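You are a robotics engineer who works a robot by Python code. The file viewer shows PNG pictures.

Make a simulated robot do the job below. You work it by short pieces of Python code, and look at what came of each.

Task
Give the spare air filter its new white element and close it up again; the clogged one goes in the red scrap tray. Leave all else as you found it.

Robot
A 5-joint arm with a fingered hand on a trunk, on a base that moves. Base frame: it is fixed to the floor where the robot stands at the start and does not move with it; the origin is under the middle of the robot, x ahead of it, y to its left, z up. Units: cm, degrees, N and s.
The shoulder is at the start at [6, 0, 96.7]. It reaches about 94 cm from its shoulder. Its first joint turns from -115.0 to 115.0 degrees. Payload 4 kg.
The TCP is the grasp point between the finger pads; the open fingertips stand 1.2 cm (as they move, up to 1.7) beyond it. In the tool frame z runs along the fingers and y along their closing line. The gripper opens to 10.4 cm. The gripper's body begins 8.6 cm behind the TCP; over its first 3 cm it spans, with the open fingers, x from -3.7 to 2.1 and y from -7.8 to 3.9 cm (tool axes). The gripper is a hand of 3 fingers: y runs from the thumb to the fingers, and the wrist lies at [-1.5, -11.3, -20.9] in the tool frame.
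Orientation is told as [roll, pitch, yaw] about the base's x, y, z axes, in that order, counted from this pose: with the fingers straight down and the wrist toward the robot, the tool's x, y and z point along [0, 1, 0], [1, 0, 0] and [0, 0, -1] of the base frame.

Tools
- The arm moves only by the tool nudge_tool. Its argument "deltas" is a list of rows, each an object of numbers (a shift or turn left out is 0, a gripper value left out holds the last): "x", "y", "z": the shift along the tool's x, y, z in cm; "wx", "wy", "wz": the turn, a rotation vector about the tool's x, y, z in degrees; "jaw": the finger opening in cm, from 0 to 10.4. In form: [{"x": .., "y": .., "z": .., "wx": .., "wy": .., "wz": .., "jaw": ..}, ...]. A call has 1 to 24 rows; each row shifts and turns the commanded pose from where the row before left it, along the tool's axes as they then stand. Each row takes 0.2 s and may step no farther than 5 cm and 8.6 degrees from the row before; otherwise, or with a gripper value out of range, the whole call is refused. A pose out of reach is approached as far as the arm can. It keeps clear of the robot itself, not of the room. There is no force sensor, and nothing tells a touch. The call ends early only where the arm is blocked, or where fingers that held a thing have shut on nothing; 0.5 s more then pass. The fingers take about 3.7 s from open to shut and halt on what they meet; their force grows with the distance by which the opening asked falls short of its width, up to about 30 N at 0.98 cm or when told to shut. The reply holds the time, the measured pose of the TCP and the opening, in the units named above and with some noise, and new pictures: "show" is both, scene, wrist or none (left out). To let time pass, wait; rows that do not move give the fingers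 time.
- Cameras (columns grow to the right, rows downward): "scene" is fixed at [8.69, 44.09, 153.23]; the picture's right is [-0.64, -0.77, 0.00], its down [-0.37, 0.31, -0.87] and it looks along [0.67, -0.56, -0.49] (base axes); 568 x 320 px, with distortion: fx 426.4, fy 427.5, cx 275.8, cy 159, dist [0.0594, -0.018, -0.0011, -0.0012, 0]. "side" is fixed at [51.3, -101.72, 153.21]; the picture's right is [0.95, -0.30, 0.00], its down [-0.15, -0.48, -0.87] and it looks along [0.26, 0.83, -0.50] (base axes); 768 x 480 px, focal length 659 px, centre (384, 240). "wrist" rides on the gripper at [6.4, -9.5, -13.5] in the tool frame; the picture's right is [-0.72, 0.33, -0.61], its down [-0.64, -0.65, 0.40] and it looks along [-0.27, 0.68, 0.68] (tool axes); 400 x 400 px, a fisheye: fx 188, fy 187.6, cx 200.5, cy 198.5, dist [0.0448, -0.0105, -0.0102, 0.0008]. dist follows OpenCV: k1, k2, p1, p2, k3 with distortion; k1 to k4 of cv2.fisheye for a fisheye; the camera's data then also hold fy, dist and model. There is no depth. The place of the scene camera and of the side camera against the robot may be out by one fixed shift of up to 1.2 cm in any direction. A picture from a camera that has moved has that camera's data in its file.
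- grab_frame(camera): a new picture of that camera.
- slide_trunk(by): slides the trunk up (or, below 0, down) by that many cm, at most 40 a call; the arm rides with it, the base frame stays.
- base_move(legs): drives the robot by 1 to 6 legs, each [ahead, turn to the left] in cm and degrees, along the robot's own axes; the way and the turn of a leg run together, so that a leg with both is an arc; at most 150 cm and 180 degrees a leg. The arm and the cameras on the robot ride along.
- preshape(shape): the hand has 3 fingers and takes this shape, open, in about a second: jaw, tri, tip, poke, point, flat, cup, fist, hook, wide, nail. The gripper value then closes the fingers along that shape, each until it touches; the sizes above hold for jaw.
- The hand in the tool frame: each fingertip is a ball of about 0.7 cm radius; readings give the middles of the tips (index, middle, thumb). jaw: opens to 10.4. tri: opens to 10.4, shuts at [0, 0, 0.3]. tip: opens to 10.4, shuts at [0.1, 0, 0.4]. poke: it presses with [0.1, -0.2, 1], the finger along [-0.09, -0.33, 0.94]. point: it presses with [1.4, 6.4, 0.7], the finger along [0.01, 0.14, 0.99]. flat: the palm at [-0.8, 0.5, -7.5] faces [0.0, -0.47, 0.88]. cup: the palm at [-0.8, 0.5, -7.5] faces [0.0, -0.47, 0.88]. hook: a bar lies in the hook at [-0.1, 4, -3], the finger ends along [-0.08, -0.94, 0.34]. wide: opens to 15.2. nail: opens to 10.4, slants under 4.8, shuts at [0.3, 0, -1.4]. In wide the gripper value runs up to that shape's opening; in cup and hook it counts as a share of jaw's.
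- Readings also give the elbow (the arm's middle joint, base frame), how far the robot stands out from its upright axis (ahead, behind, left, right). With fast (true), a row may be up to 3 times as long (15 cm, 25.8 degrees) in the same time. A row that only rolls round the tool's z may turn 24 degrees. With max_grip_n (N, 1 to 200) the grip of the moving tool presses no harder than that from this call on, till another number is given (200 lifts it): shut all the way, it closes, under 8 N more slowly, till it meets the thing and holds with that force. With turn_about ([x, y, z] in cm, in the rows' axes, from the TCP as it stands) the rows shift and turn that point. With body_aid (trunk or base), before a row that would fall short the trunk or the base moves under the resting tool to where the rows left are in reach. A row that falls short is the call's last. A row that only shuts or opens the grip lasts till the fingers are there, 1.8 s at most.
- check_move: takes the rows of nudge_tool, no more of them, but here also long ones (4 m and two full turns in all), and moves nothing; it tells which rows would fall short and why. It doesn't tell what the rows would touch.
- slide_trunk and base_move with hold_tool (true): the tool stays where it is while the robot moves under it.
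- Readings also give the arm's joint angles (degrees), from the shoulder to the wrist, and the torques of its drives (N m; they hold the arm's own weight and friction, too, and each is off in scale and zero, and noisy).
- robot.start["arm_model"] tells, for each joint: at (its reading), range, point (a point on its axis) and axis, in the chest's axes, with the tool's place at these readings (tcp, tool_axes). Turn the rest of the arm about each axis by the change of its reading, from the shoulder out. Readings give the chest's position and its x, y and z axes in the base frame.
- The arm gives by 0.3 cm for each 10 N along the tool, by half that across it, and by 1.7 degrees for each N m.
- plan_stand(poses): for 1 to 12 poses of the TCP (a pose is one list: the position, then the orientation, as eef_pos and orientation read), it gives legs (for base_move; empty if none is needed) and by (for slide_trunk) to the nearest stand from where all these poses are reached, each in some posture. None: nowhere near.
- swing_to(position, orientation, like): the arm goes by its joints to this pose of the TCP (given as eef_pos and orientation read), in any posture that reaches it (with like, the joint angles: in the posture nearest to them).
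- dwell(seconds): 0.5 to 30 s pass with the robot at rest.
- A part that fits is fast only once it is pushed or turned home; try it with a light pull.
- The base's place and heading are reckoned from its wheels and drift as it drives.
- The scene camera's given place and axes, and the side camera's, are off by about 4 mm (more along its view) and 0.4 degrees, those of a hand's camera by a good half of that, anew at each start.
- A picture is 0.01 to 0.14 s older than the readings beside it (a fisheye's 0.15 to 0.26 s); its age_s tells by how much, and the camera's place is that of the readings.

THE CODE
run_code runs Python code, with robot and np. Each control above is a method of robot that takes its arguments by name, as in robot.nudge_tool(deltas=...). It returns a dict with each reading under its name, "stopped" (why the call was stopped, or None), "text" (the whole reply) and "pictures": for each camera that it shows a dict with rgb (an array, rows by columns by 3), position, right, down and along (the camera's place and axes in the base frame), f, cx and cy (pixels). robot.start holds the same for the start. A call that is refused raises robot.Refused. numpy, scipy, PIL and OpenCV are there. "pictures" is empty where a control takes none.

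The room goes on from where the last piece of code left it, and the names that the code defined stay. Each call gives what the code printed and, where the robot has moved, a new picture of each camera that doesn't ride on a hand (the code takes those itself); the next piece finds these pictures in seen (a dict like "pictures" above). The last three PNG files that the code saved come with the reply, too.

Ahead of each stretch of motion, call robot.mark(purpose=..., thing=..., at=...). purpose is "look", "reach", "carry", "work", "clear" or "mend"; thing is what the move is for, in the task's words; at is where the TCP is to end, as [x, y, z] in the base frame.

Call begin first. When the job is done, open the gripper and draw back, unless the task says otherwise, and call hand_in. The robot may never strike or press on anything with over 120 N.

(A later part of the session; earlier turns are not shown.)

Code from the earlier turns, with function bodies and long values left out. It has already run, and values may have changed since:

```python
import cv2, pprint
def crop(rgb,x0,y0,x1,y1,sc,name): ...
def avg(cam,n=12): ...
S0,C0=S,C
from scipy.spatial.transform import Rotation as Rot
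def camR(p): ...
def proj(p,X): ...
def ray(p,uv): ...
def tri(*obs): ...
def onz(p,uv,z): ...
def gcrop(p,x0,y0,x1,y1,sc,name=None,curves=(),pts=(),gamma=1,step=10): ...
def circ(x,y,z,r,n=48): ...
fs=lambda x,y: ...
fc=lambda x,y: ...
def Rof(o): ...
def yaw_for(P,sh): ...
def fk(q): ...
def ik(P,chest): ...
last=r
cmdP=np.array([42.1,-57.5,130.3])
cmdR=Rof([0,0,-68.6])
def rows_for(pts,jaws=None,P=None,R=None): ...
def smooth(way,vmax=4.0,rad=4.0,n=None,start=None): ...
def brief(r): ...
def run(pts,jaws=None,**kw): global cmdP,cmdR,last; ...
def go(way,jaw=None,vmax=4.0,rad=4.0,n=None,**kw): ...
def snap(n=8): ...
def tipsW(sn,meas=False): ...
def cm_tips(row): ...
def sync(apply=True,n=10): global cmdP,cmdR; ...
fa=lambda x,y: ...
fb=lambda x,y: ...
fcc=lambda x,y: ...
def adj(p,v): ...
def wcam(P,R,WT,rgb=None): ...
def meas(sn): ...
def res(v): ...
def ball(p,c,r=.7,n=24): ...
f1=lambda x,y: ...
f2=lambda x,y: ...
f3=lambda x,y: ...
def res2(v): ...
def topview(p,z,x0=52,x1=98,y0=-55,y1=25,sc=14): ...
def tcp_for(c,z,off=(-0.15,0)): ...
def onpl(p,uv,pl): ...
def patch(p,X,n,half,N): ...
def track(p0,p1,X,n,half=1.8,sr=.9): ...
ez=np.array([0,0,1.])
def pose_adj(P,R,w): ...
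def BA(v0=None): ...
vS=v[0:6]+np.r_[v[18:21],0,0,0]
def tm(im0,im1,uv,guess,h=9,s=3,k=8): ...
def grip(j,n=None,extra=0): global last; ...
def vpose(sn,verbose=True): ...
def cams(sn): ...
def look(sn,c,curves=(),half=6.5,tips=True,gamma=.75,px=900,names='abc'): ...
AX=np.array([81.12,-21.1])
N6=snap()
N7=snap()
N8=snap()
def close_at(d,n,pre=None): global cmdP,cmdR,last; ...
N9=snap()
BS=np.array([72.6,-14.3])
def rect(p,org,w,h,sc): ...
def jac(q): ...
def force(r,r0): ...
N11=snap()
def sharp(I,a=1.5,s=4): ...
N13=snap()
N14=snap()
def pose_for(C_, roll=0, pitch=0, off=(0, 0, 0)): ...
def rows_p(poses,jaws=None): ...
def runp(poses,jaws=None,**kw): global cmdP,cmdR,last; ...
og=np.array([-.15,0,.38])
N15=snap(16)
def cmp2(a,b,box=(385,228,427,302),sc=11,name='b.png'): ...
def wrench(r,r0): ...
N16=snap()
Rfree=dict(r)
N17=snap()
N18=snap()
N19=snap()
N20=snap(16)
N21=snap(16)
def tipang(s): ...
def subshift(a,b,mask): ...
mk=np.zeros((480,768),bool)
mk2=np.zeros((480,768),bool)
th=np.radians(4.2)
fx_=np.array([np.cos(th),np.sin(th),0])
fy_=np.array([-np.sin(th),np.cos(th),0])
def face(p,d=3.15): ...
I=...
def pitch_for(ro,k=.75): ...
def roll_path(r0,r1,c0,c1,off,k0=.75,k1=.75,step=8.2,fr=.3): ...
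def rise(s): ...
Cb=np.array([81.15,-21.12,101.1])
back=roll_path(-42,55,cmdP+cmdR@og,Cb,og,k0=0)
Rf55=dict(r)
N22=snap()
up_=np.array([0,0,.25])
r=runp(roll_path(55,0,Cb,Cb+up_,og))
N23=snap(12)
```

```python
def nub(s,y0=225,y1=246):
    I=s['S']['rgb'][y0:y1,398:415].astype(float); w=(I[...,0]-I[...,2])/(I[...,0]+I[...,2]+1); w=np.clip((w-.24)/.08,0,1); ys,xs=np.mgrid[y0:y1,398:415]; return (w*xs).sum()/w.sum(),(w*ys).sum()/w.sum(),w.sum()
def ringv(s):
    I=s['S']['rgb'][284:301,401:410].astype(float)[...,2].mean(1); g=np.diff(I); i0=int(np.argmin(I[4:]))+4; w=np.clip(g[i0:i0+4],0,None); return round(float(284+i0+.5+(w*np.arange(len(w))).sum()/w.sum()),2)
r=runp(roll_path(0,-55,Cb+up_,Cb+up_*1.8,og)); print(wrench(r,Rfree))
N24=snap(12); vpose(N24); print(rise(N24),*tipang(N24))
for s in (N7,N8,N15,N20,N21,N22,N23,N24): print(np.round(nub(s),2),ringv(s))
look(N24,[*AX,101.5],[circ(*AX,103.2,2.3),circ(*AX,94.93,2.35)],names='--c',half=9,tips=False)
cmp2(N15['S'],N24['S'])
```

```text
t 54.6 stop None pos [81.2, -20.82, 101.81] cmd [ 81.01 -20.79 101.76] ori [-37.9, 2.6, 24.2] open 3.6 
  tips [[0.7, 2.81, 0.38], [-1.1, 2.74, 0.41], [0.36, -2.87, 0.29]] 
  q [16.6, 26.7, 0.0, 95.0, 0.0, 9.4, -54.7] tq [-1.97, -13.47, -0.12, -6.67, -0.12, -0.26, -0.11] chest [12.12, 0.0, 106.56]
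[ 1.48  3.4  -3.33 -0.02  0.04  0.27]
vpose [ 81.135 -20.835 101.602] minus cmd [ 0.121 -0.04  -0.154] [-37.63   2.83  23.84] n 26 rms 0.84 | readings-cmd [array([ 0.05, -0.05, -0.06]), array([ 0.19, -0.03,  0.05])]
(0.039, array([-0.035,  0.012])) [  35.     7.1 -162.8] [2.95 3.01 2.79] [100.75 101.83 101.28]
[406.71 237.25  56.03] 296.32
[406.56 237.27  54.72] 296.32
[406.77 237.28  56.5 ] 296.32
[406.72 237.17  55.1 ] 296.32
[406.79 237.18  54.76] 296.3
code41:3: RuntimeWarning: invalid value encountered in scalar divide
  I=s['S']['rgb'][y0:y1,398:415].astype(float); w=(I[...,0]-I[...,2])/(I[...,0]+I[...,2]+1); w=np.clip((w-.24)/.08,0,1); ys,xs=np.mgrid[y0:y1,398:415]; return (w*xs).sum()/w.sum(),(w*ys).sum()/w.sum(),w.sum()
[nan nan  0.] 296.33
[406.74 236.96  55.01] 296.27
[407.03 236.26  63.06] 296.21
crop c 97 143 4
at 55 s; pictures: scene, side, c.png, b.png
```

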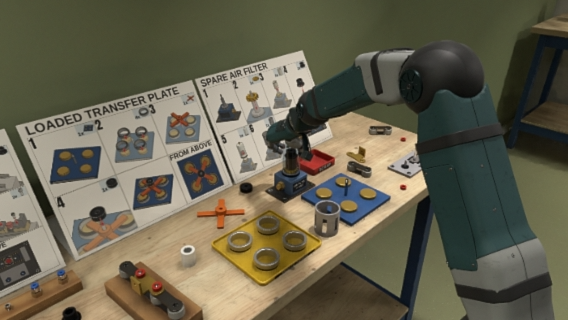

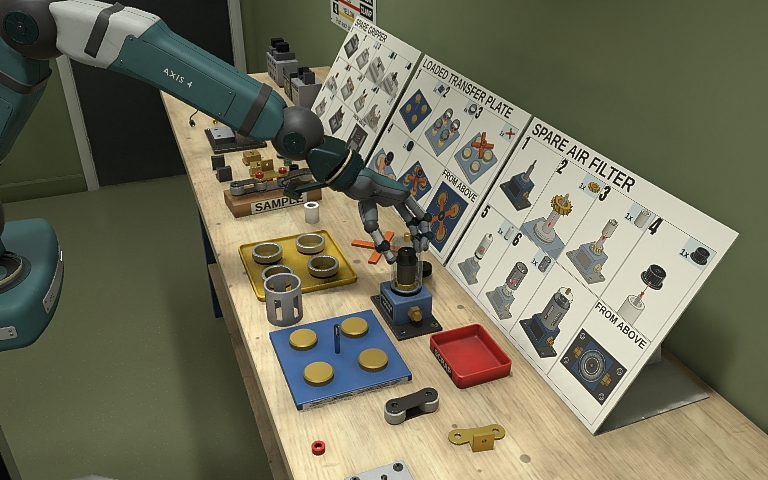

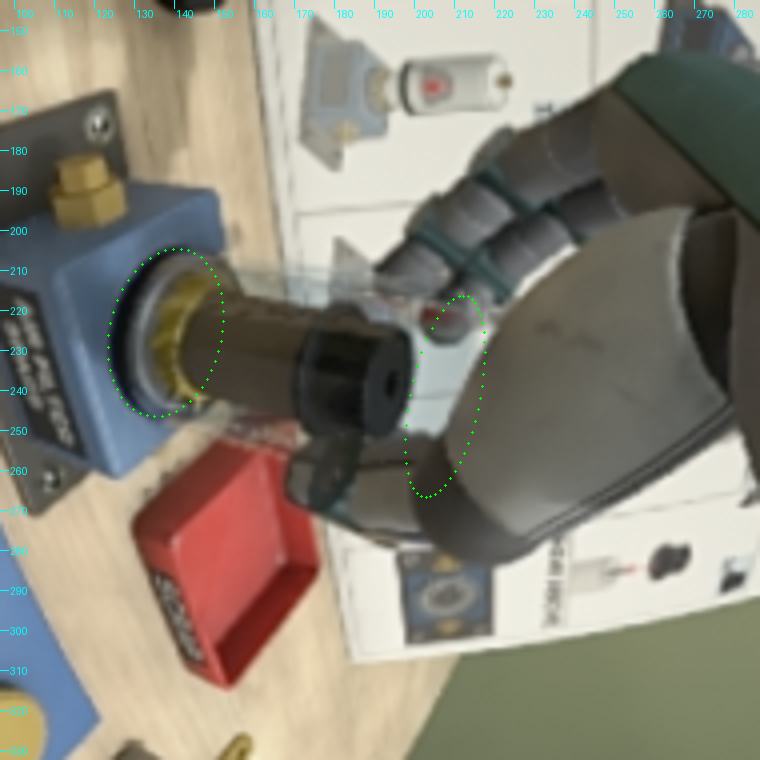

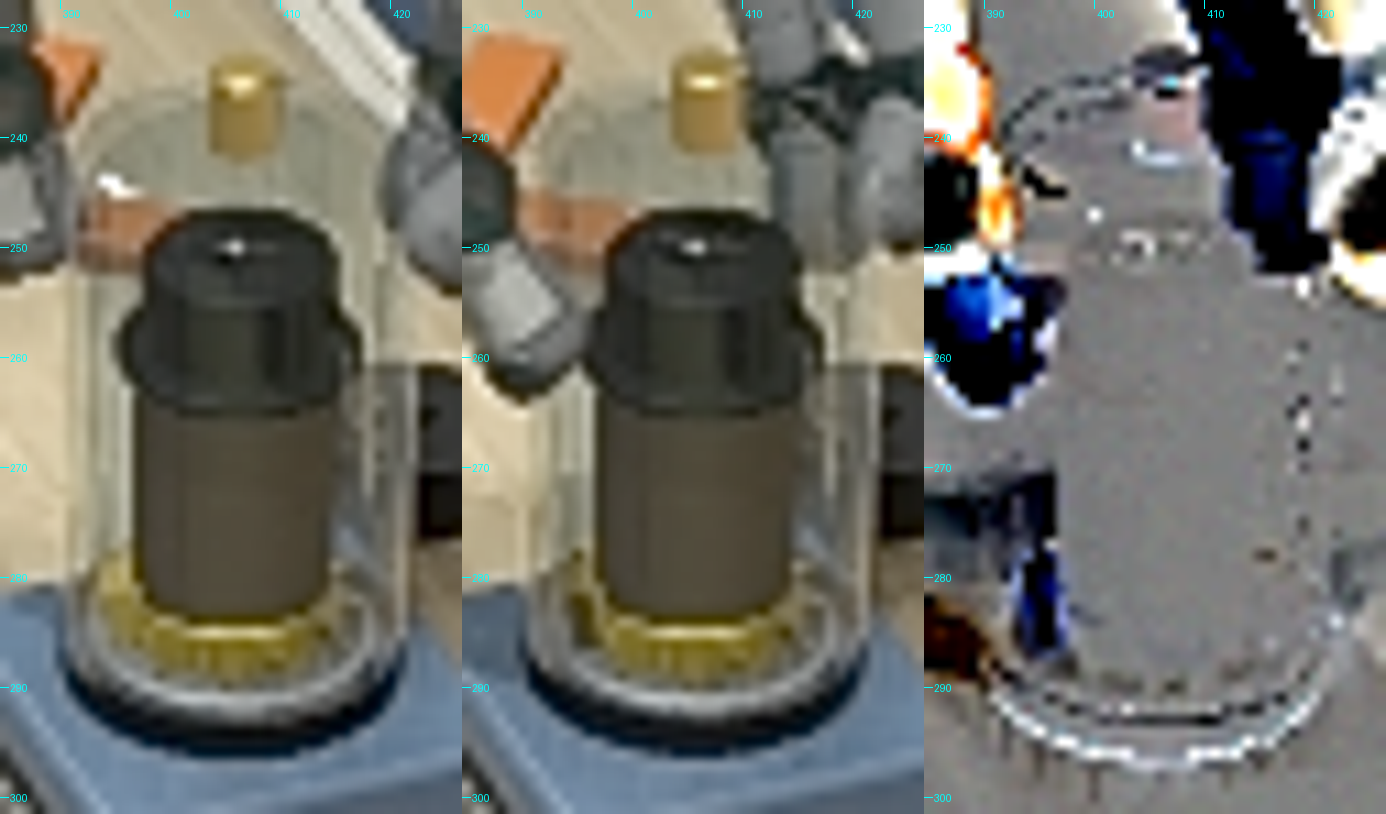

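```python
def nubv(s):
    I=s['S']['rgb'][226:248,405:409].astype(float).mean(1); w=(I[:,0]-I[:,2])/(I[:,0]+I[:,2]); idx=np.where(w>.27)[0]
    if len(idx)==0: return None
    i=idx[idx<19][-1]; hi=w[i-3:i-1].mean(); lo=w[i+2:i+3].mean(); return round(float(226+i-1.5+np.clip((w[i-1:i+2]-lo)/(hi-lo),0,1.1).sum()),2)
print([nubv(s) for s in (N7,N8,N15,N20,N21,N23,N24)])
ROLL=-55; STK=[]
def stroke(r0,r1,C0_,C1_,off,opn,pre,fn=200,fr=1.0,k=.75):
    global ROLL
    grip(opn)
    back=roll_path(ROLL,r0,cmdP+cmdR@off,C0_,off,k,k); runp(back,[opn]*(len(back)-1)+[pre])
    if last['stopped']: return None
    ROLL=r0; grip(0,fn)
    r=runp(roll_path(r0,r1,C0_,C1_,off,k,k,fr=fr)); ROLL=r1
    s=snap(8); vpose(s); STK.append(s); print('nub',nubv(s),*tipang(s)); return s
sync(True,8)
robot.mark(purpose='work',thing='clear bowl (unscrew it)',at=pose_for(Cb,-58,pitch_for(58),og)[0].tolist())
s=stroke(58,-58,Cb,Cb+[0,0,.7],og,6.0,5.4)
cmp2(N24['S'],s['S'])
```

```text
[241.89, 241.68, 241.63, 241.59, 241.56, 241.44, 241.34]
sync [ 81.03  -20.853 101.78 ] was [ 81.014 -20.795 101.756] [-38.105   3.025  24.429] was yaw 24.427 rms 0.073 48
t 55.8 stop None pos [80.92, -20.8, 101.75] cmd [ 81.03 -20.85 101.78] ori [-37.9, 3.1, 24.3] open 6.08 
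  tips [[0.58, 3.76, 0.4], [-1.11, 3.65, 0.39], [0.01, -3.87, 0.29]] 
  q [16.6, 26.6, 0.0, 95.3, 0.0, 9.4, -54.9] tq [0.73, -13.8, -0.07, -7.83, -0.11, -0.84, -0.06] chest [12.12, 0.05, 106.55]
t 59.5 stop None pos [81.05, -21.07, 101.36] cmd [ 81.04 -21.2  101.48] ori [41.1, 3.6, -64.8] open 5.13 
  tips [[0.64, 3.25, 0.42], [-1.12, 3.37, 0.47], [0.03, -3.28, 0.31]] 
  q [21.9, 25.8, 0.0, 102.0, 0.0, 1.8, 58.4] tq [0.53, -13.6, -0.21, -8.09, -0.12, -0.82, -0.16] chest [12.12, 0.05, 106.55]
t 60.6 stop None pos [81.08, -21.08, 101.35] cmd [ 81.04 -21.2  101.48] ori [41.0, 3.4, -64.7] open 3.99 
  tips [[0.57, 2.88, 0.41], [-1.17, 2.91, 0.39], [0.03, -2.81, 0.36]] 
  q [21.9, 25.8, 0.0, 101.9, 0.0, 1.9, 58.2] tq [0.92, -13.53, -0.06, -7.59, -0.14, -0.61, -0.07] chest [12.13, 0.04, 106.55]
t 64.2 stop None pos [81.15, -20.83, 101.82] cmd [ 81.   -20.79 101.99] ori [-40.5, 3.0, 26.2] open 3.68 
  tips [[0.58, 2.87, 0.47], [-1.2, 2.77, 0.4], [0.19, -2.91, 0.33]] 
  q [16.4, 26.1, 0.0, 96.9, 0.0, 6.6, -57.5] tq [-3.06, -16.09, -0.22, -8.27, -0.07, -0.86, -0.12] chest [12.3, -0.1, 106.71]
vpose [ 81.096 -20.779 101.53 ] minus cmd [ 0.097  0.012 -0.459] [-38.27   2.87  24.27] n 26 rms 1.4 | readings-cmd [array([ 0.06,  0.  , -0.26]), array([ 0.15, -0.04, -0.17])]
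nub 241.2 [  34.6    9.5 -158.5] [2.98 3.04 2.81] [100.65 101.86 101.31]
at 64 s; pictures: scene, side, b.png
```

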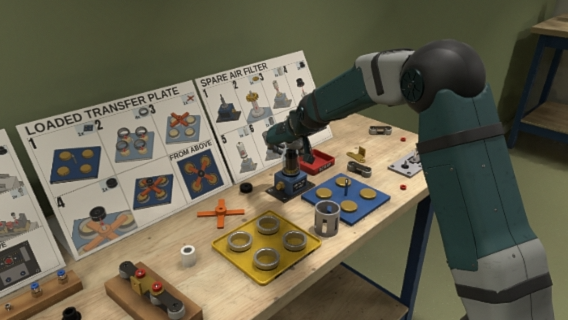

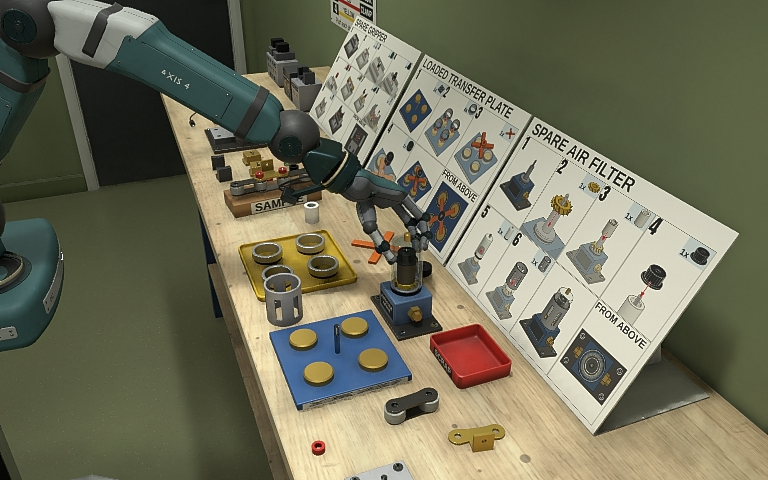

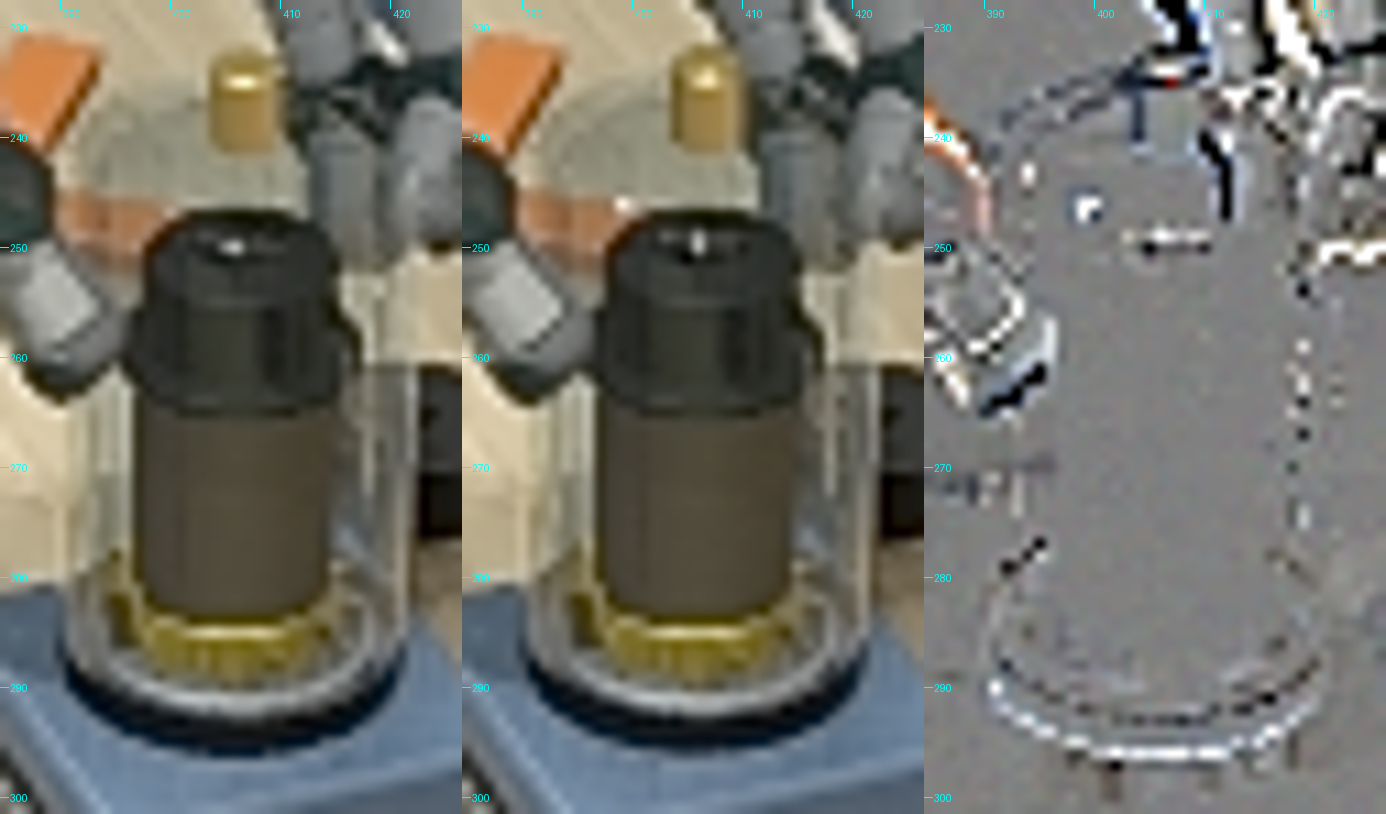

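```python
mk=np.zeros((480,768),bool); mk[289:299,394:417]=True
print(subshift(N24['S']['rgb'],STK[-1]['S']['rgb'],mk))
import io,contextlib
for i in range(3):
    prev=STK[-1]; sync(True,6)
    robot.mark(purpose='work',thing='clear bowl (unscrew it)',at=pose_for(Cb,-58,pitch_for(58),og)[0].tolist())
    buf=io.StringIO()
    with contextlib.redirect_stdout(buf): s=stroke(58,-58,Cb,Cb+[0,-.08,.8],og,6.0,5.4)
    print('\n'.join(buf.getvalue().splitlines()[-5:]))
    if s is None or last['stopped']: break
    d,res_=subshift(prev['S']['rgb'],s['S']['rgb'],mk); print('STEP',d,res_)
    if not(-.38<d[1]<-.1) or abs(d[0])>.15 or res_>4: break
cmp2(prev['S'],s['S'])
```

```text
(array([-0.098, -0.166]), np.float64(3.06))
sync [ 80.96  -20.711 101.946] was [ 80.999 -20.791 101.989] [-40.904   3.233  26.342] was yaw 26.364 rms 0.075 36
t 74.5 stop None pos [81.11, -20.92, 101.85] cmd [ 81.   -20.87 102.09] ori [-40.8, 3.2, 26.1] open 3.59 
  tips [[0.55, 2.76, 0.41], [-1.16, 2.7, 0.55], [0.19, -2.92, 0.4]] 
  q [16.4, 26.2, 0.0, 96.6, 0.0, 6.7, -57.7] tq [-2.6, -15.5, -0.25, -8.48, -0.1, -0.92, -0.15] chest [12.19, -0.04, 106.71]
vpose [ 81.169 -20.896 101.659] minus cmd [ 0.17  -0.025 -0.43 ] [-39.01   3.05  24.79] n 26 rms 1.16 | readings-cmd [array([ 0.14,  0.02, -0.29]), array([ 0.11, -0.05, -0.24])]
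nub 240.97 [  32.3    5.4 -154.8] [2.87 3.05 2.81] [100.84 101.85 101.4 ]
STEP [ 0.044 -0.137] 3.37
sync [ 81.035 -20.805 102.069] was [ 80.999 -20.871 102.089] [-40.916   3.3    26.317] was yaw 26.298 rms 0.067 36
t 84.4 stop None pos [81.29, -20.92, 101.96] cmd [ 81.   -20.87 102.09] ori [-40.8, 3.2, 26.3] open 3.62 
  tips [[0.63, 2.8, 0.37], [-1.13, 2.67, 0.45], [0.25, -2.99, 0.34]] 
  q [16.5, 26.1, 0.0, 96.6, 0.0, 6.8, -57.8] tq [-0.92, -17.16, -0.24, -8.83, -0.12, -1.08, -0.26] chest [12.24, -0.08, 106.55]
vpose [ 81.202 -20.92  101.691] minus cmd [ 0.202 -0.049 -0.398] [-38.96   2.93  24.65] n 26 rms 1.21 | readings-cmd [array([ 0.15, -0.07, -0.18]), array([ 0.29, -0.05, -0.13])]
nub 240.48 [  33.4    6.5 -155.6] [2.93 3.02 2.86] [100.84 101.94 101.44]
STEP [-0.077 -0.145] 2.45
sync [ 81.074 -20.904 102.088] was [ 80.999 -20.871 102.089] [-40.898   3.29   26.324] was yaw 26.298 rms 0.083 36
t 94.2 stop None pos [81.07, -20.9, 101.82] cmd [ 81.   -20.87 102.09] ori [-40.5, 3.1, 26.0] open 3.71 
  tips [[0.43, 2.88, 0.42], [-1.15, 2.77, 0.42], [0.25, -2.82, 0.27]] 
  q [16.5, 26.1, 0.0, 96.7, 0.0, 6.8, -57.5] tq [-3.67, -15.18, -0.23, -7.62, -0.04, -0.27, -0.09] chest [12.19, -0.0, 106.65]
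vpose [ 81.149 -20.979 101.614] minus cmd [ 0.15  -0.108 -0.475] [-37.89   2.72  23.93] n 27 rms 1.46 | readings-cmd [array([ 0.14,  0.04, -0.27]), array([ 0.07, -0.03, -0.27])]
nub 240.27 [  28.9    5.9 -156.3] [2.93 3.05 2.76] [100.86 101.89 101.4 ]
STEP [ 0.028 -0.237] 3.72
at 94 s; pictures: scene, side, b.png
```

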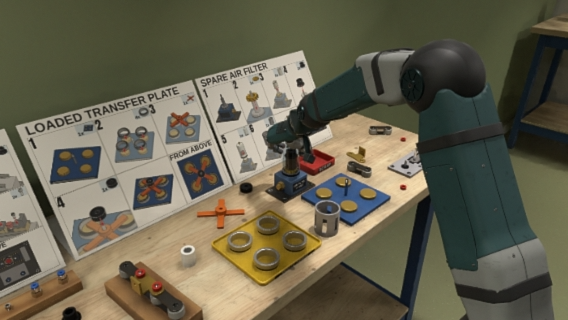

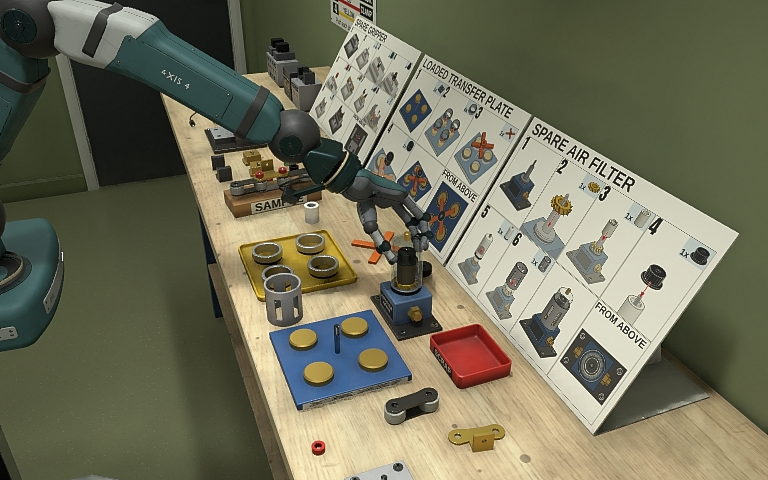

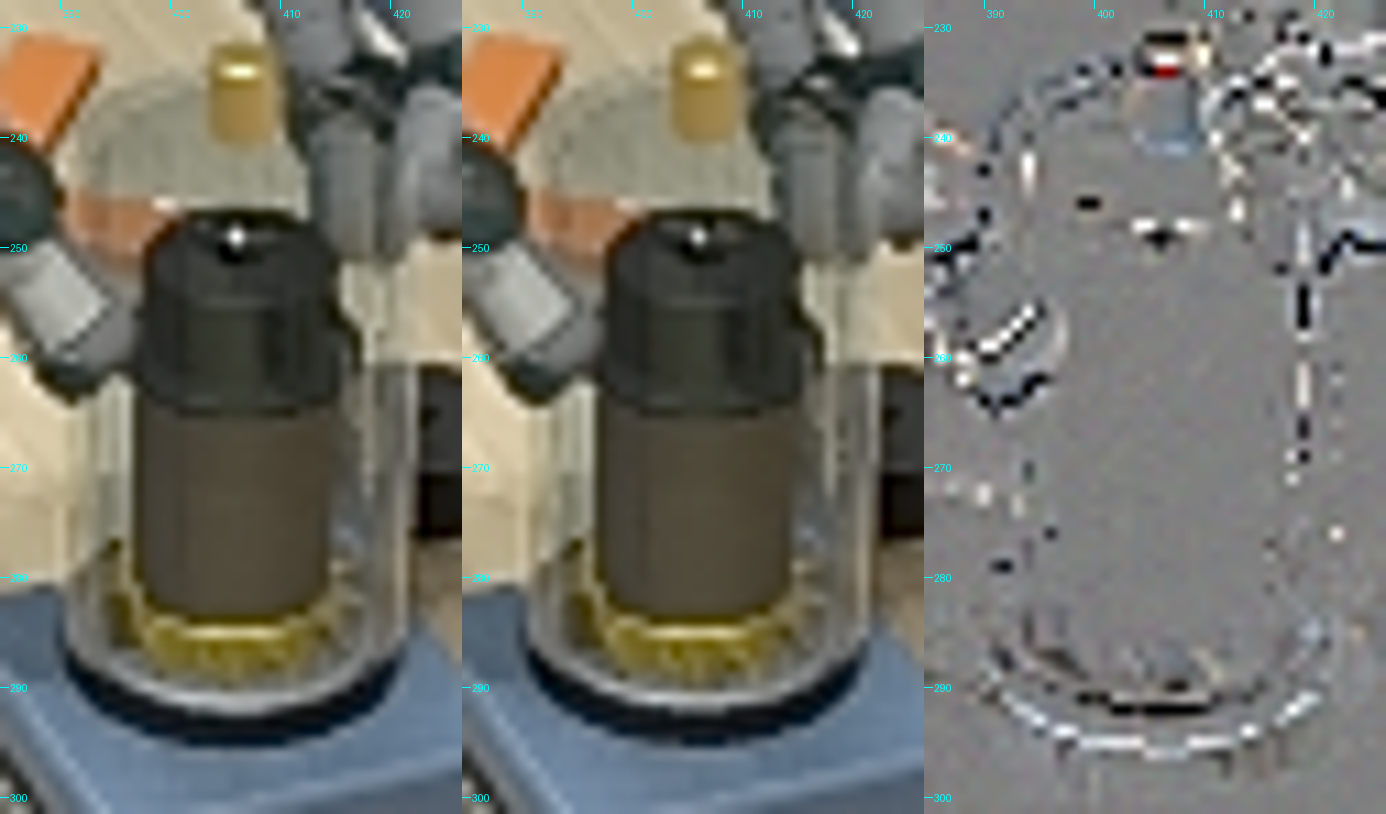

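```python
def unscrew(n):
    global prev,s
    for i in range(n):
        prev=STK[-1]; buf=io.StringIO()
        with contextlib.redirect_stdout(buf):
            sync(True,6)
            robot.mark(purpose='work',thing='clear bowl (unscrew it)',at=pose_for(Cb,-58,pitch_for(58),og)[0].tolist())
            s=stroke(58,-58,Cb,Cb+[0.05,-.1,.85],og,6.0,5.4)
        print('\n'.join(buf.getvalue().splitlines()[-5:]))
        if s is None or last['stopped']: break
        d,res_=subshift(prev['S']['rgb'],s['S']['rgb'],mk); print('STEP',d,res_)
        if not(-.4<d[1]<-.1) or abs(d[0])>.15 or res_>4.6: break
    cmp2(prev['S'],s['S'])
unscrew(4)
```

```text
t 103.9 stop None pos [81.23, -20.8, 101.93] cmd [ 81.05 -20.89 102.14] ori [-40.5, 3.2, 26.1] open 3.63 
  tips [[0.63, 2.75, 0.36], [-1.22, 2.71, 0.3], [0.16, -2.85, 0.32]] 
  q [16.5, 26.2, 0.0, 96.4, 0.0, 7.1, -57.6] tq [-2.47, -16.92, -0.1, -9.12, -0.09, -1.03, -0.14] chest [12.16, -0.16, 106.62]
vpose [ 81.18  -20.934 101.66 ] minus cmd [ 0.13  -0.044 -0.478] [-37.82   2.75  23.93] n 27 rms 1.47 | readings-cmd [array([ 0.09,  0.03, -0.24]), array([ 0.18,  0.09, -0.21])]
nub 240.13 [  33.5    6.9 -154.7] [2.86 3.03 2.74] [100.83 102.07 101.47]
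STEP [-0.085 -0.37 ] 3.38
t 114.0 stop None pos [81.09, -20.77, 101.86] cmd [ 81.05 -20.89 102.14] ori [-40.7, 3.3, 26.2] open 3.66 
  tips [[0.42, 2.79, 0.43], [-1.17, 2.65, 0.38], [0.14, -2.88, 0.25]] 
  q [16.4, 26.2, 0.0, 96.7, 0.0, 6.9, -57.8] tq [-2.24, -16.53, -0.2, -9.67, -0.11, -1.41, -0.24] chest [12.24, 0.01, 106.67]
vpose [ 81.117 -20.841 101.65 ] minus cmd [ 0.068  0.049 -0.489] [-39.2    2.84  24.82] n 26 rms 1.13 | readings-cmd [array([ 0.09,  0.1 , -0.33]), array([ 0.04,  0.12, -0.28])]
nub 239.58 [  31.6    8.3 -157.4] [2.88 2.93 2.79] [100.89 101.97 101.54]
STEP [ 0.143 -0.314] 3.41
t 124.0 stop None pos [81.19, -20.93, 101.97] cmd [ 81.05 -20.89 102.14] ori [-40.6, 3.1, 25.8] open 3.53 
  tips [[0.57, 2.85, 0.35], [-1.2, 2.64, 0.4], [0.32, -2.92, 0.26]] 
  q [16.5, 26.1, 0.0, 96.5, 0.0, 6.9, -57.5] tq [-3.13, -14.55, -0.01, -7.51, -0.11, -0.15, -0.06] chest [12.21, -0.17, 106.66]
vpose [ 81.205 -20.976 101.761] minus cmd [ 0.156 -0.085 -0.378] [-38.2    2.8   24.12] n 26 rms 1.35 | readings-cmd [array([-0.01, -0.03, -0.2 ]), array([ 0.14, -0.04, -0.17])]
nub 239.4 [  31.2    4.4 -157.2] [2.96 3.   2.81] [100.97 102.09 101.51]
STEP [-0.017 -0.328] 4.01
t 134.4 stop None pos [81.22, -20.83, 101.96] cmd [ 81.05 -20.89 102.14] ori [-40.6, 3.3, 26.2] open 3.6 
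  tips [[0.57, 2.81, 0.45], [-1.13, 2.77, 0.4], [0.41, -2.85, 0.3]] 
  q [16.4, 26.2, 0.0, 96.4, 0.0, 7.1, -57.7] tq [-2.06, -15.45, -0.11, -8.48, -0.12, -0.73, -0.16] chest [12.1, 0.08, 106.68]
vpose [ 81.176 -20.89  101.727] minus cmd [ 0.127  0.    -0.412] [-39.64   3.08  25.22] n 25 rms 1.01 | readings-cmd [array([ 0.12,  0.12, -0.32]), array([ 0.17,  0.06, -0.18])]
nub 239.19 [  32.2    8.2 -159.6] [2.92 3.08 2.75] [100.85 102.   101.4 ]
STEP [ 0.018 -0.297] 2.45
at 134 s; pictures: scene, side, b.png
```

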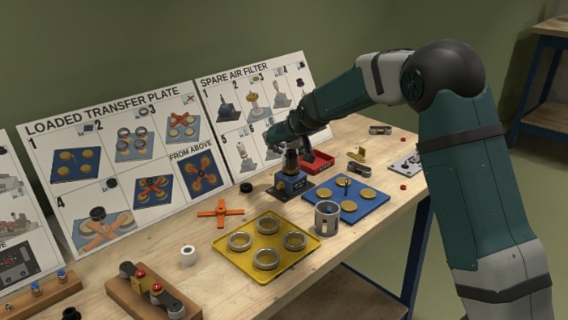

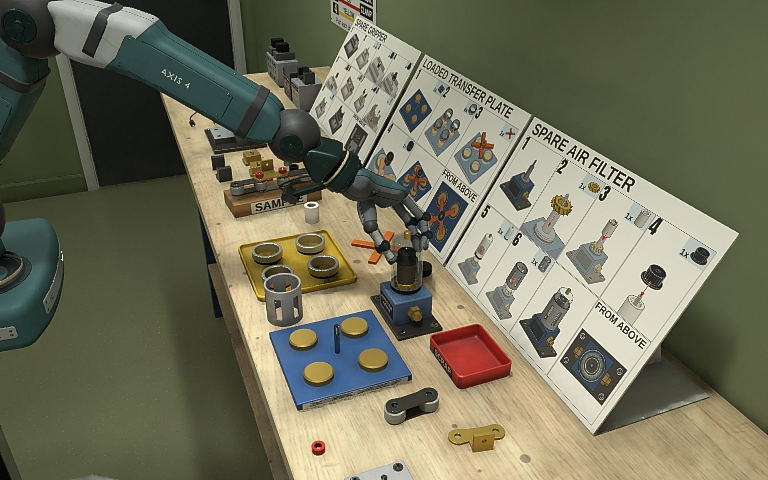

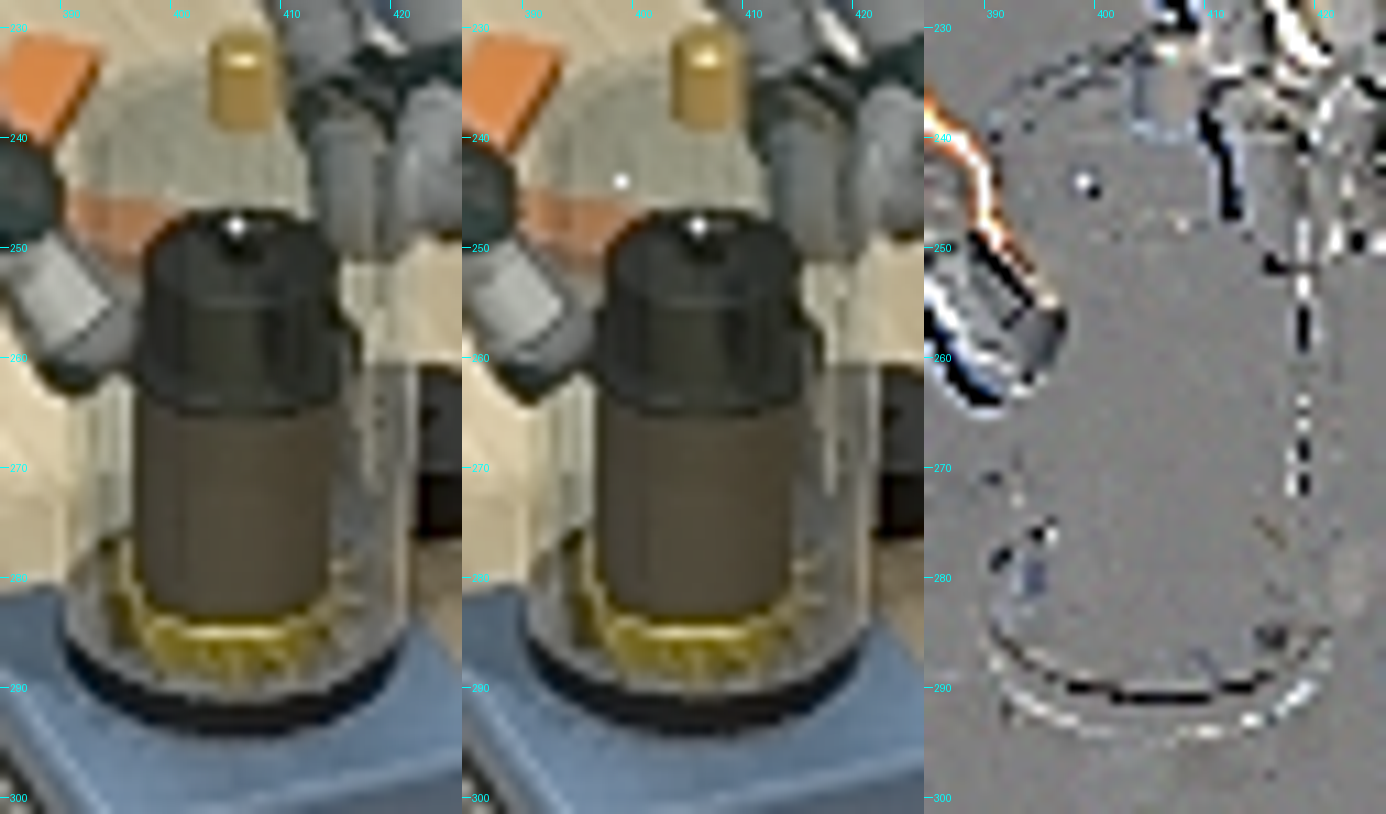

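```python
mk=np.zeros((480,768),bool); mk[288:297,394:417]=True
Cb=Cb+[0,0,.2]
unscrew(4)
```

```text
t 144.4 stop None pos [81.19, -20.73, 102.18] cmd [ 81.05 -20.89 102.34] ori [-40.7, 3.1, 26.2] open 3.65 
  tips [[0.57, 2.71, 0.42], [-1.06, 2.73, 0.39], [0.34, -2.87, 0.28]] 
  q [16.4, 25.8, 0.0, 96.7, 0.0, 6.9, -57.8] tq [-0.33, -17.12, -0.2, -9.8, -0.13, -1.52, -0.31] chest [12.1, 0.12, 106.68]
vpose [ 81.153 -20.775 101.951] minus cmd [ 0.104  0.115 -0.388] [-38.76   2.84  24.58] n 26 rms 1.2 | readings-cmd [array([-0.04,  0.13, -0.28]), array([ 0.14,  0.16, -0.16])]
nub 238.96 [  34.9   11.2 -161.2] [2.87 3.02 2.74] [101.12 102.2  101.67]
STEP [ 0.127 -0.257] 3.34
code42:5: RuntimeWarning: Mean of empty slice.
  i=idx[idx<19][-1]; hi=w[i-3:i-1].mean(); lo=w[i+2:i+3].mean(); return round(float(226+i-1.5+np.clip((w[i-1:i+2]-lo)/(hi-lo),0,1.1).sum()),2)
numpy/_core/_methods.py:144: RuntimeWarning: invalid value encountered in scalar divide
  ret = ret.dtype.type(ret / rcount)
t 154.5 stop None pos [81.03, -20.46, 102.32] cmd [ 81.05 -20.89 102.34] ori [-40.6, 3.4, 26.3] open 3.73 
  tips [[0.53, 3.06, 0.4], [-1.18, 2.82, 0.32], [0.08, -2.69, 0.36]] 
  q [16.3, 25.7, 0.0, 96.6, 0.0, 7.6, -57.7] tq [2.67, -14.61, -0.13, -8.12, -0.1, -0.99, -0.36] chest [12.07, 0.17, 106.68]
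vpose [ 81.041 -20.587 102.059] minus cmd [-0.008  0.303 -0.279] [-38.81   2.94  24.85] n 26 rms 1.2 | readings-cmd [array([-0.15,  0.51, -0.08]), array([-0.02,  0.43, -0.02])]
nub nan [  37.7   14.8 -160.9] [3.24 3.06 2.57] [101.23 102.42 101.89]
STEP [0.548 1.275] 25.65
at 154 s; pictures: scene, side, b.png
```

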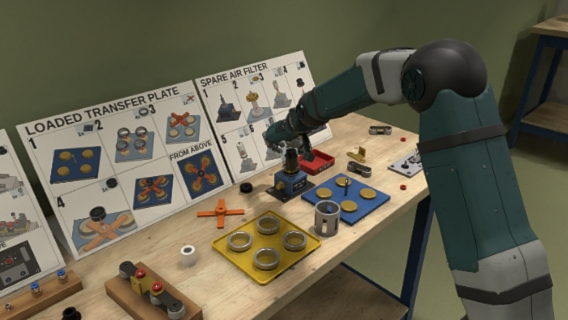

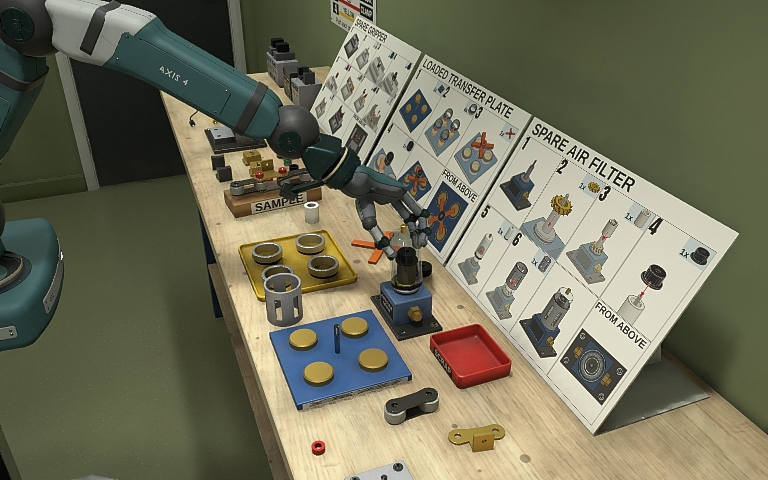

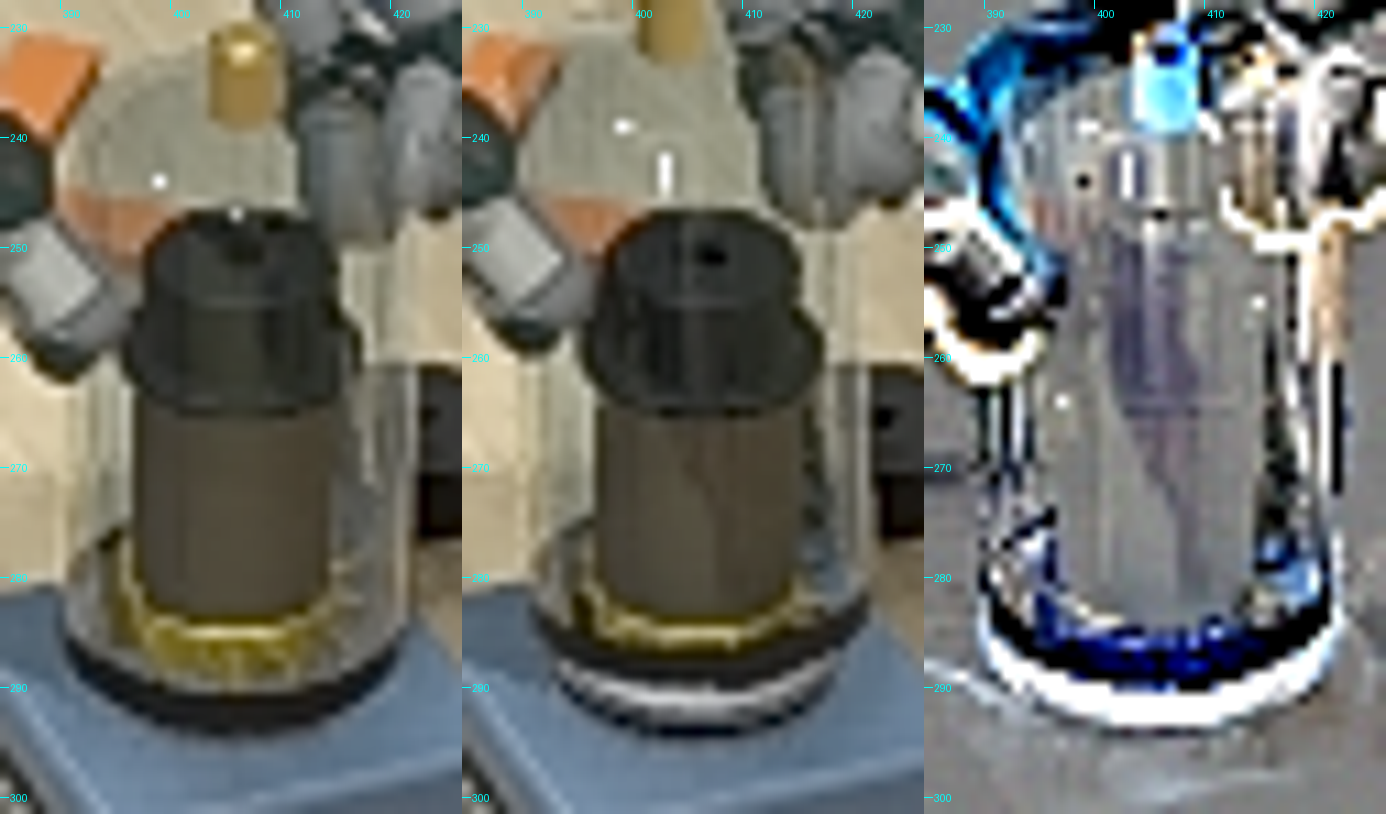

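```python
N25=STK[-1]
look(N25,[*AX,100.5],[circ(*AX,94.93,2.0),circ(*AX,101.75,1.35,24)],names='abc',half=7.5,tips=False,px=1050,gamma=.65)
```

```text
crop a 356 208 10
crop b 262 126 18
crop c 103 160 6
at 154 s; pictures: a.png, b.png, c.png
```

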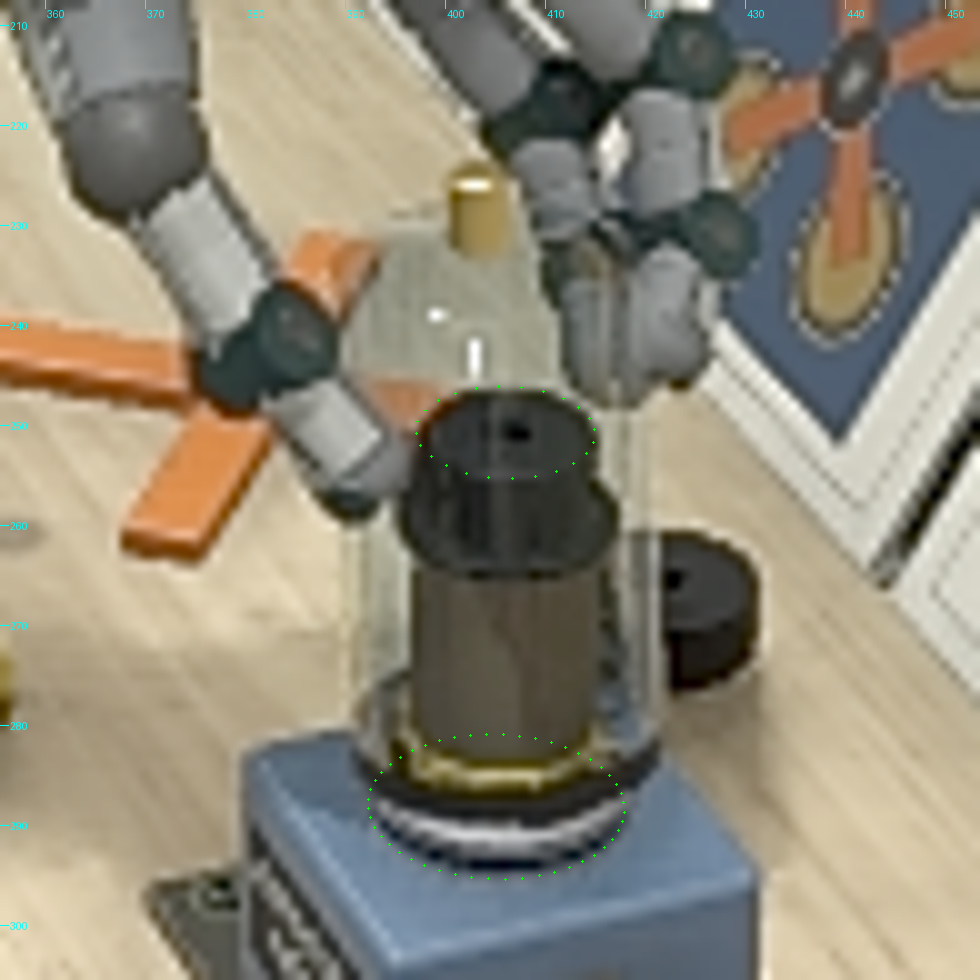

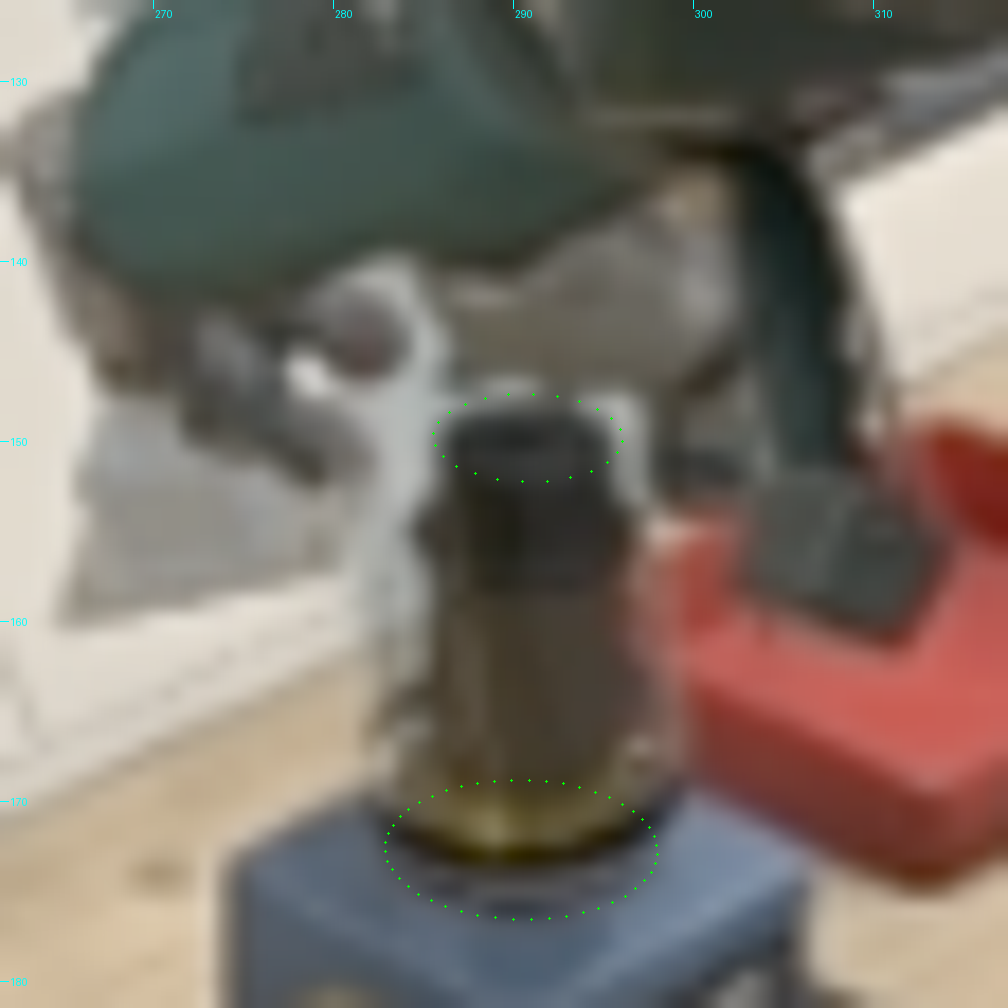

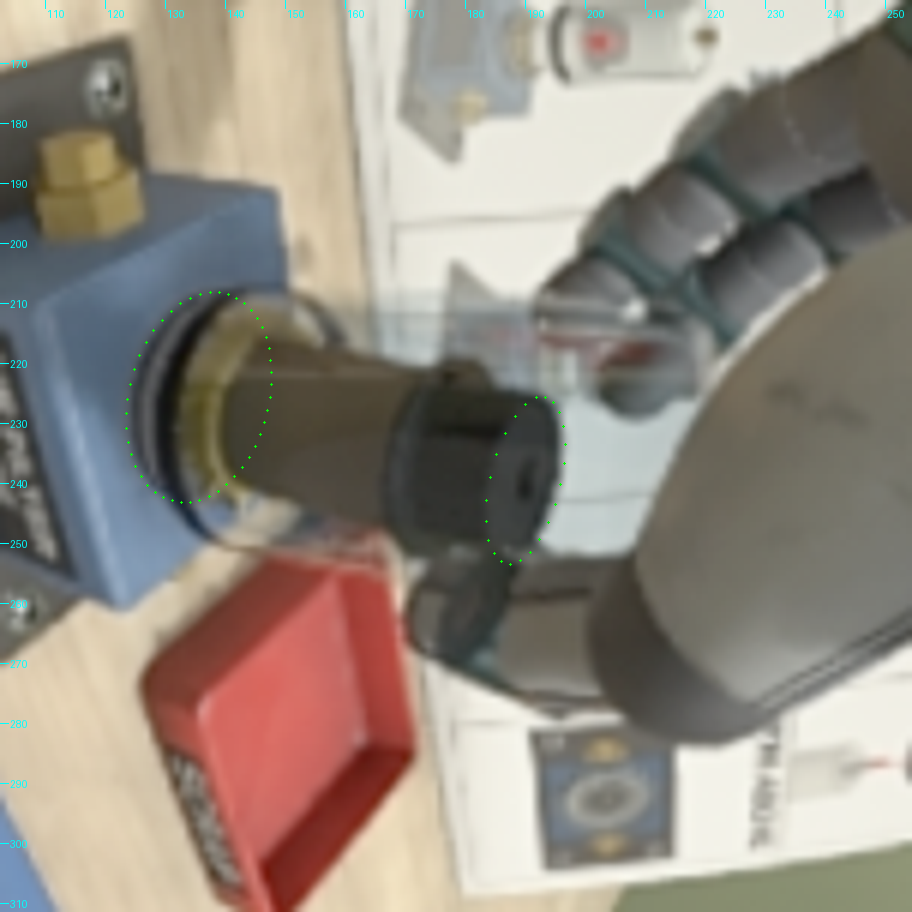

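```python
sync(True,8)
C_=cmdP+cmdR@og
Cl=np.array([81.17,-21.2,C_[2]+1.2])
robot.mark(purpose='carry',thing='clear bowl, off the filter to a free spot on the bench',at=pose_for([*BS,95.6],-50,pitch_for(50),og)[0].tolist())
poses=[pose_for(C_+(Cl-C_)*t,ro,pitch_for(ro),og) for t,ro in ((0,-55),(.1,-51.5),(.4,-50),(.8,-50),(1,-50))]
r=runp(poses); ROLL=-50
N26=snap(); vpose(N26)
def bowlc(x,y,zb,tx=0,ty=0):
    R=Rot.from_rotvec([-ty,tx,0],degrees=True).as_matrix(); return [np.array([x,y,zb])+circ(0,0,h,r_,n)@R.T for h,r_,n in ((0,2.35,48),(8.25,2.28,48),(9.66,.45,12))]
look(N26,[*AX,102],bowlc(*AX,97.5),names='abc',half=7.5,tips=False,px=1050,gamma=.65)
```

```text
sync [ 81.042 -20.866 102.31 ] was [ 81.049 -20.891 102.339] [-40.887   3.346  26.274] was yaw 26.294 rms 0.082 48
t 155.9 stop None pos [81.02, -20.78, 103.7] cmd [ 81.06 -20.88 103.55] ori [-34.0, 2.4, 21.1] open 3.68 
  tips [[0.62, 2.95, 0.32], [-1.21, 2.73, 0.31], [-0.24, -2.72, 0.26]] 
  q [16.8, 26.2, 0.0, 91.6, 0.0, 15.6, -50.3] tq [1.02, -14.53, -0.1, -8.76, -0.13, -0.89, -0.06] chest [12.07, 0.14, 106.68]
vpose [ 81.052 -20.786 103.246] minus cmd [-0.007  0.097 -0.308] [-34.04   2.46  21.1 ] n 29 rms 0.89 | readings-cmd [array([-0.21,  0.02, -0.03]), array([-0.04,  0.1 ,  0.15])]
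crop a 357 200 10
crop b 261 119 18
crop c 105 159 6
at 156 s; pictures: scene, side, a.png, b.png, c.png
```

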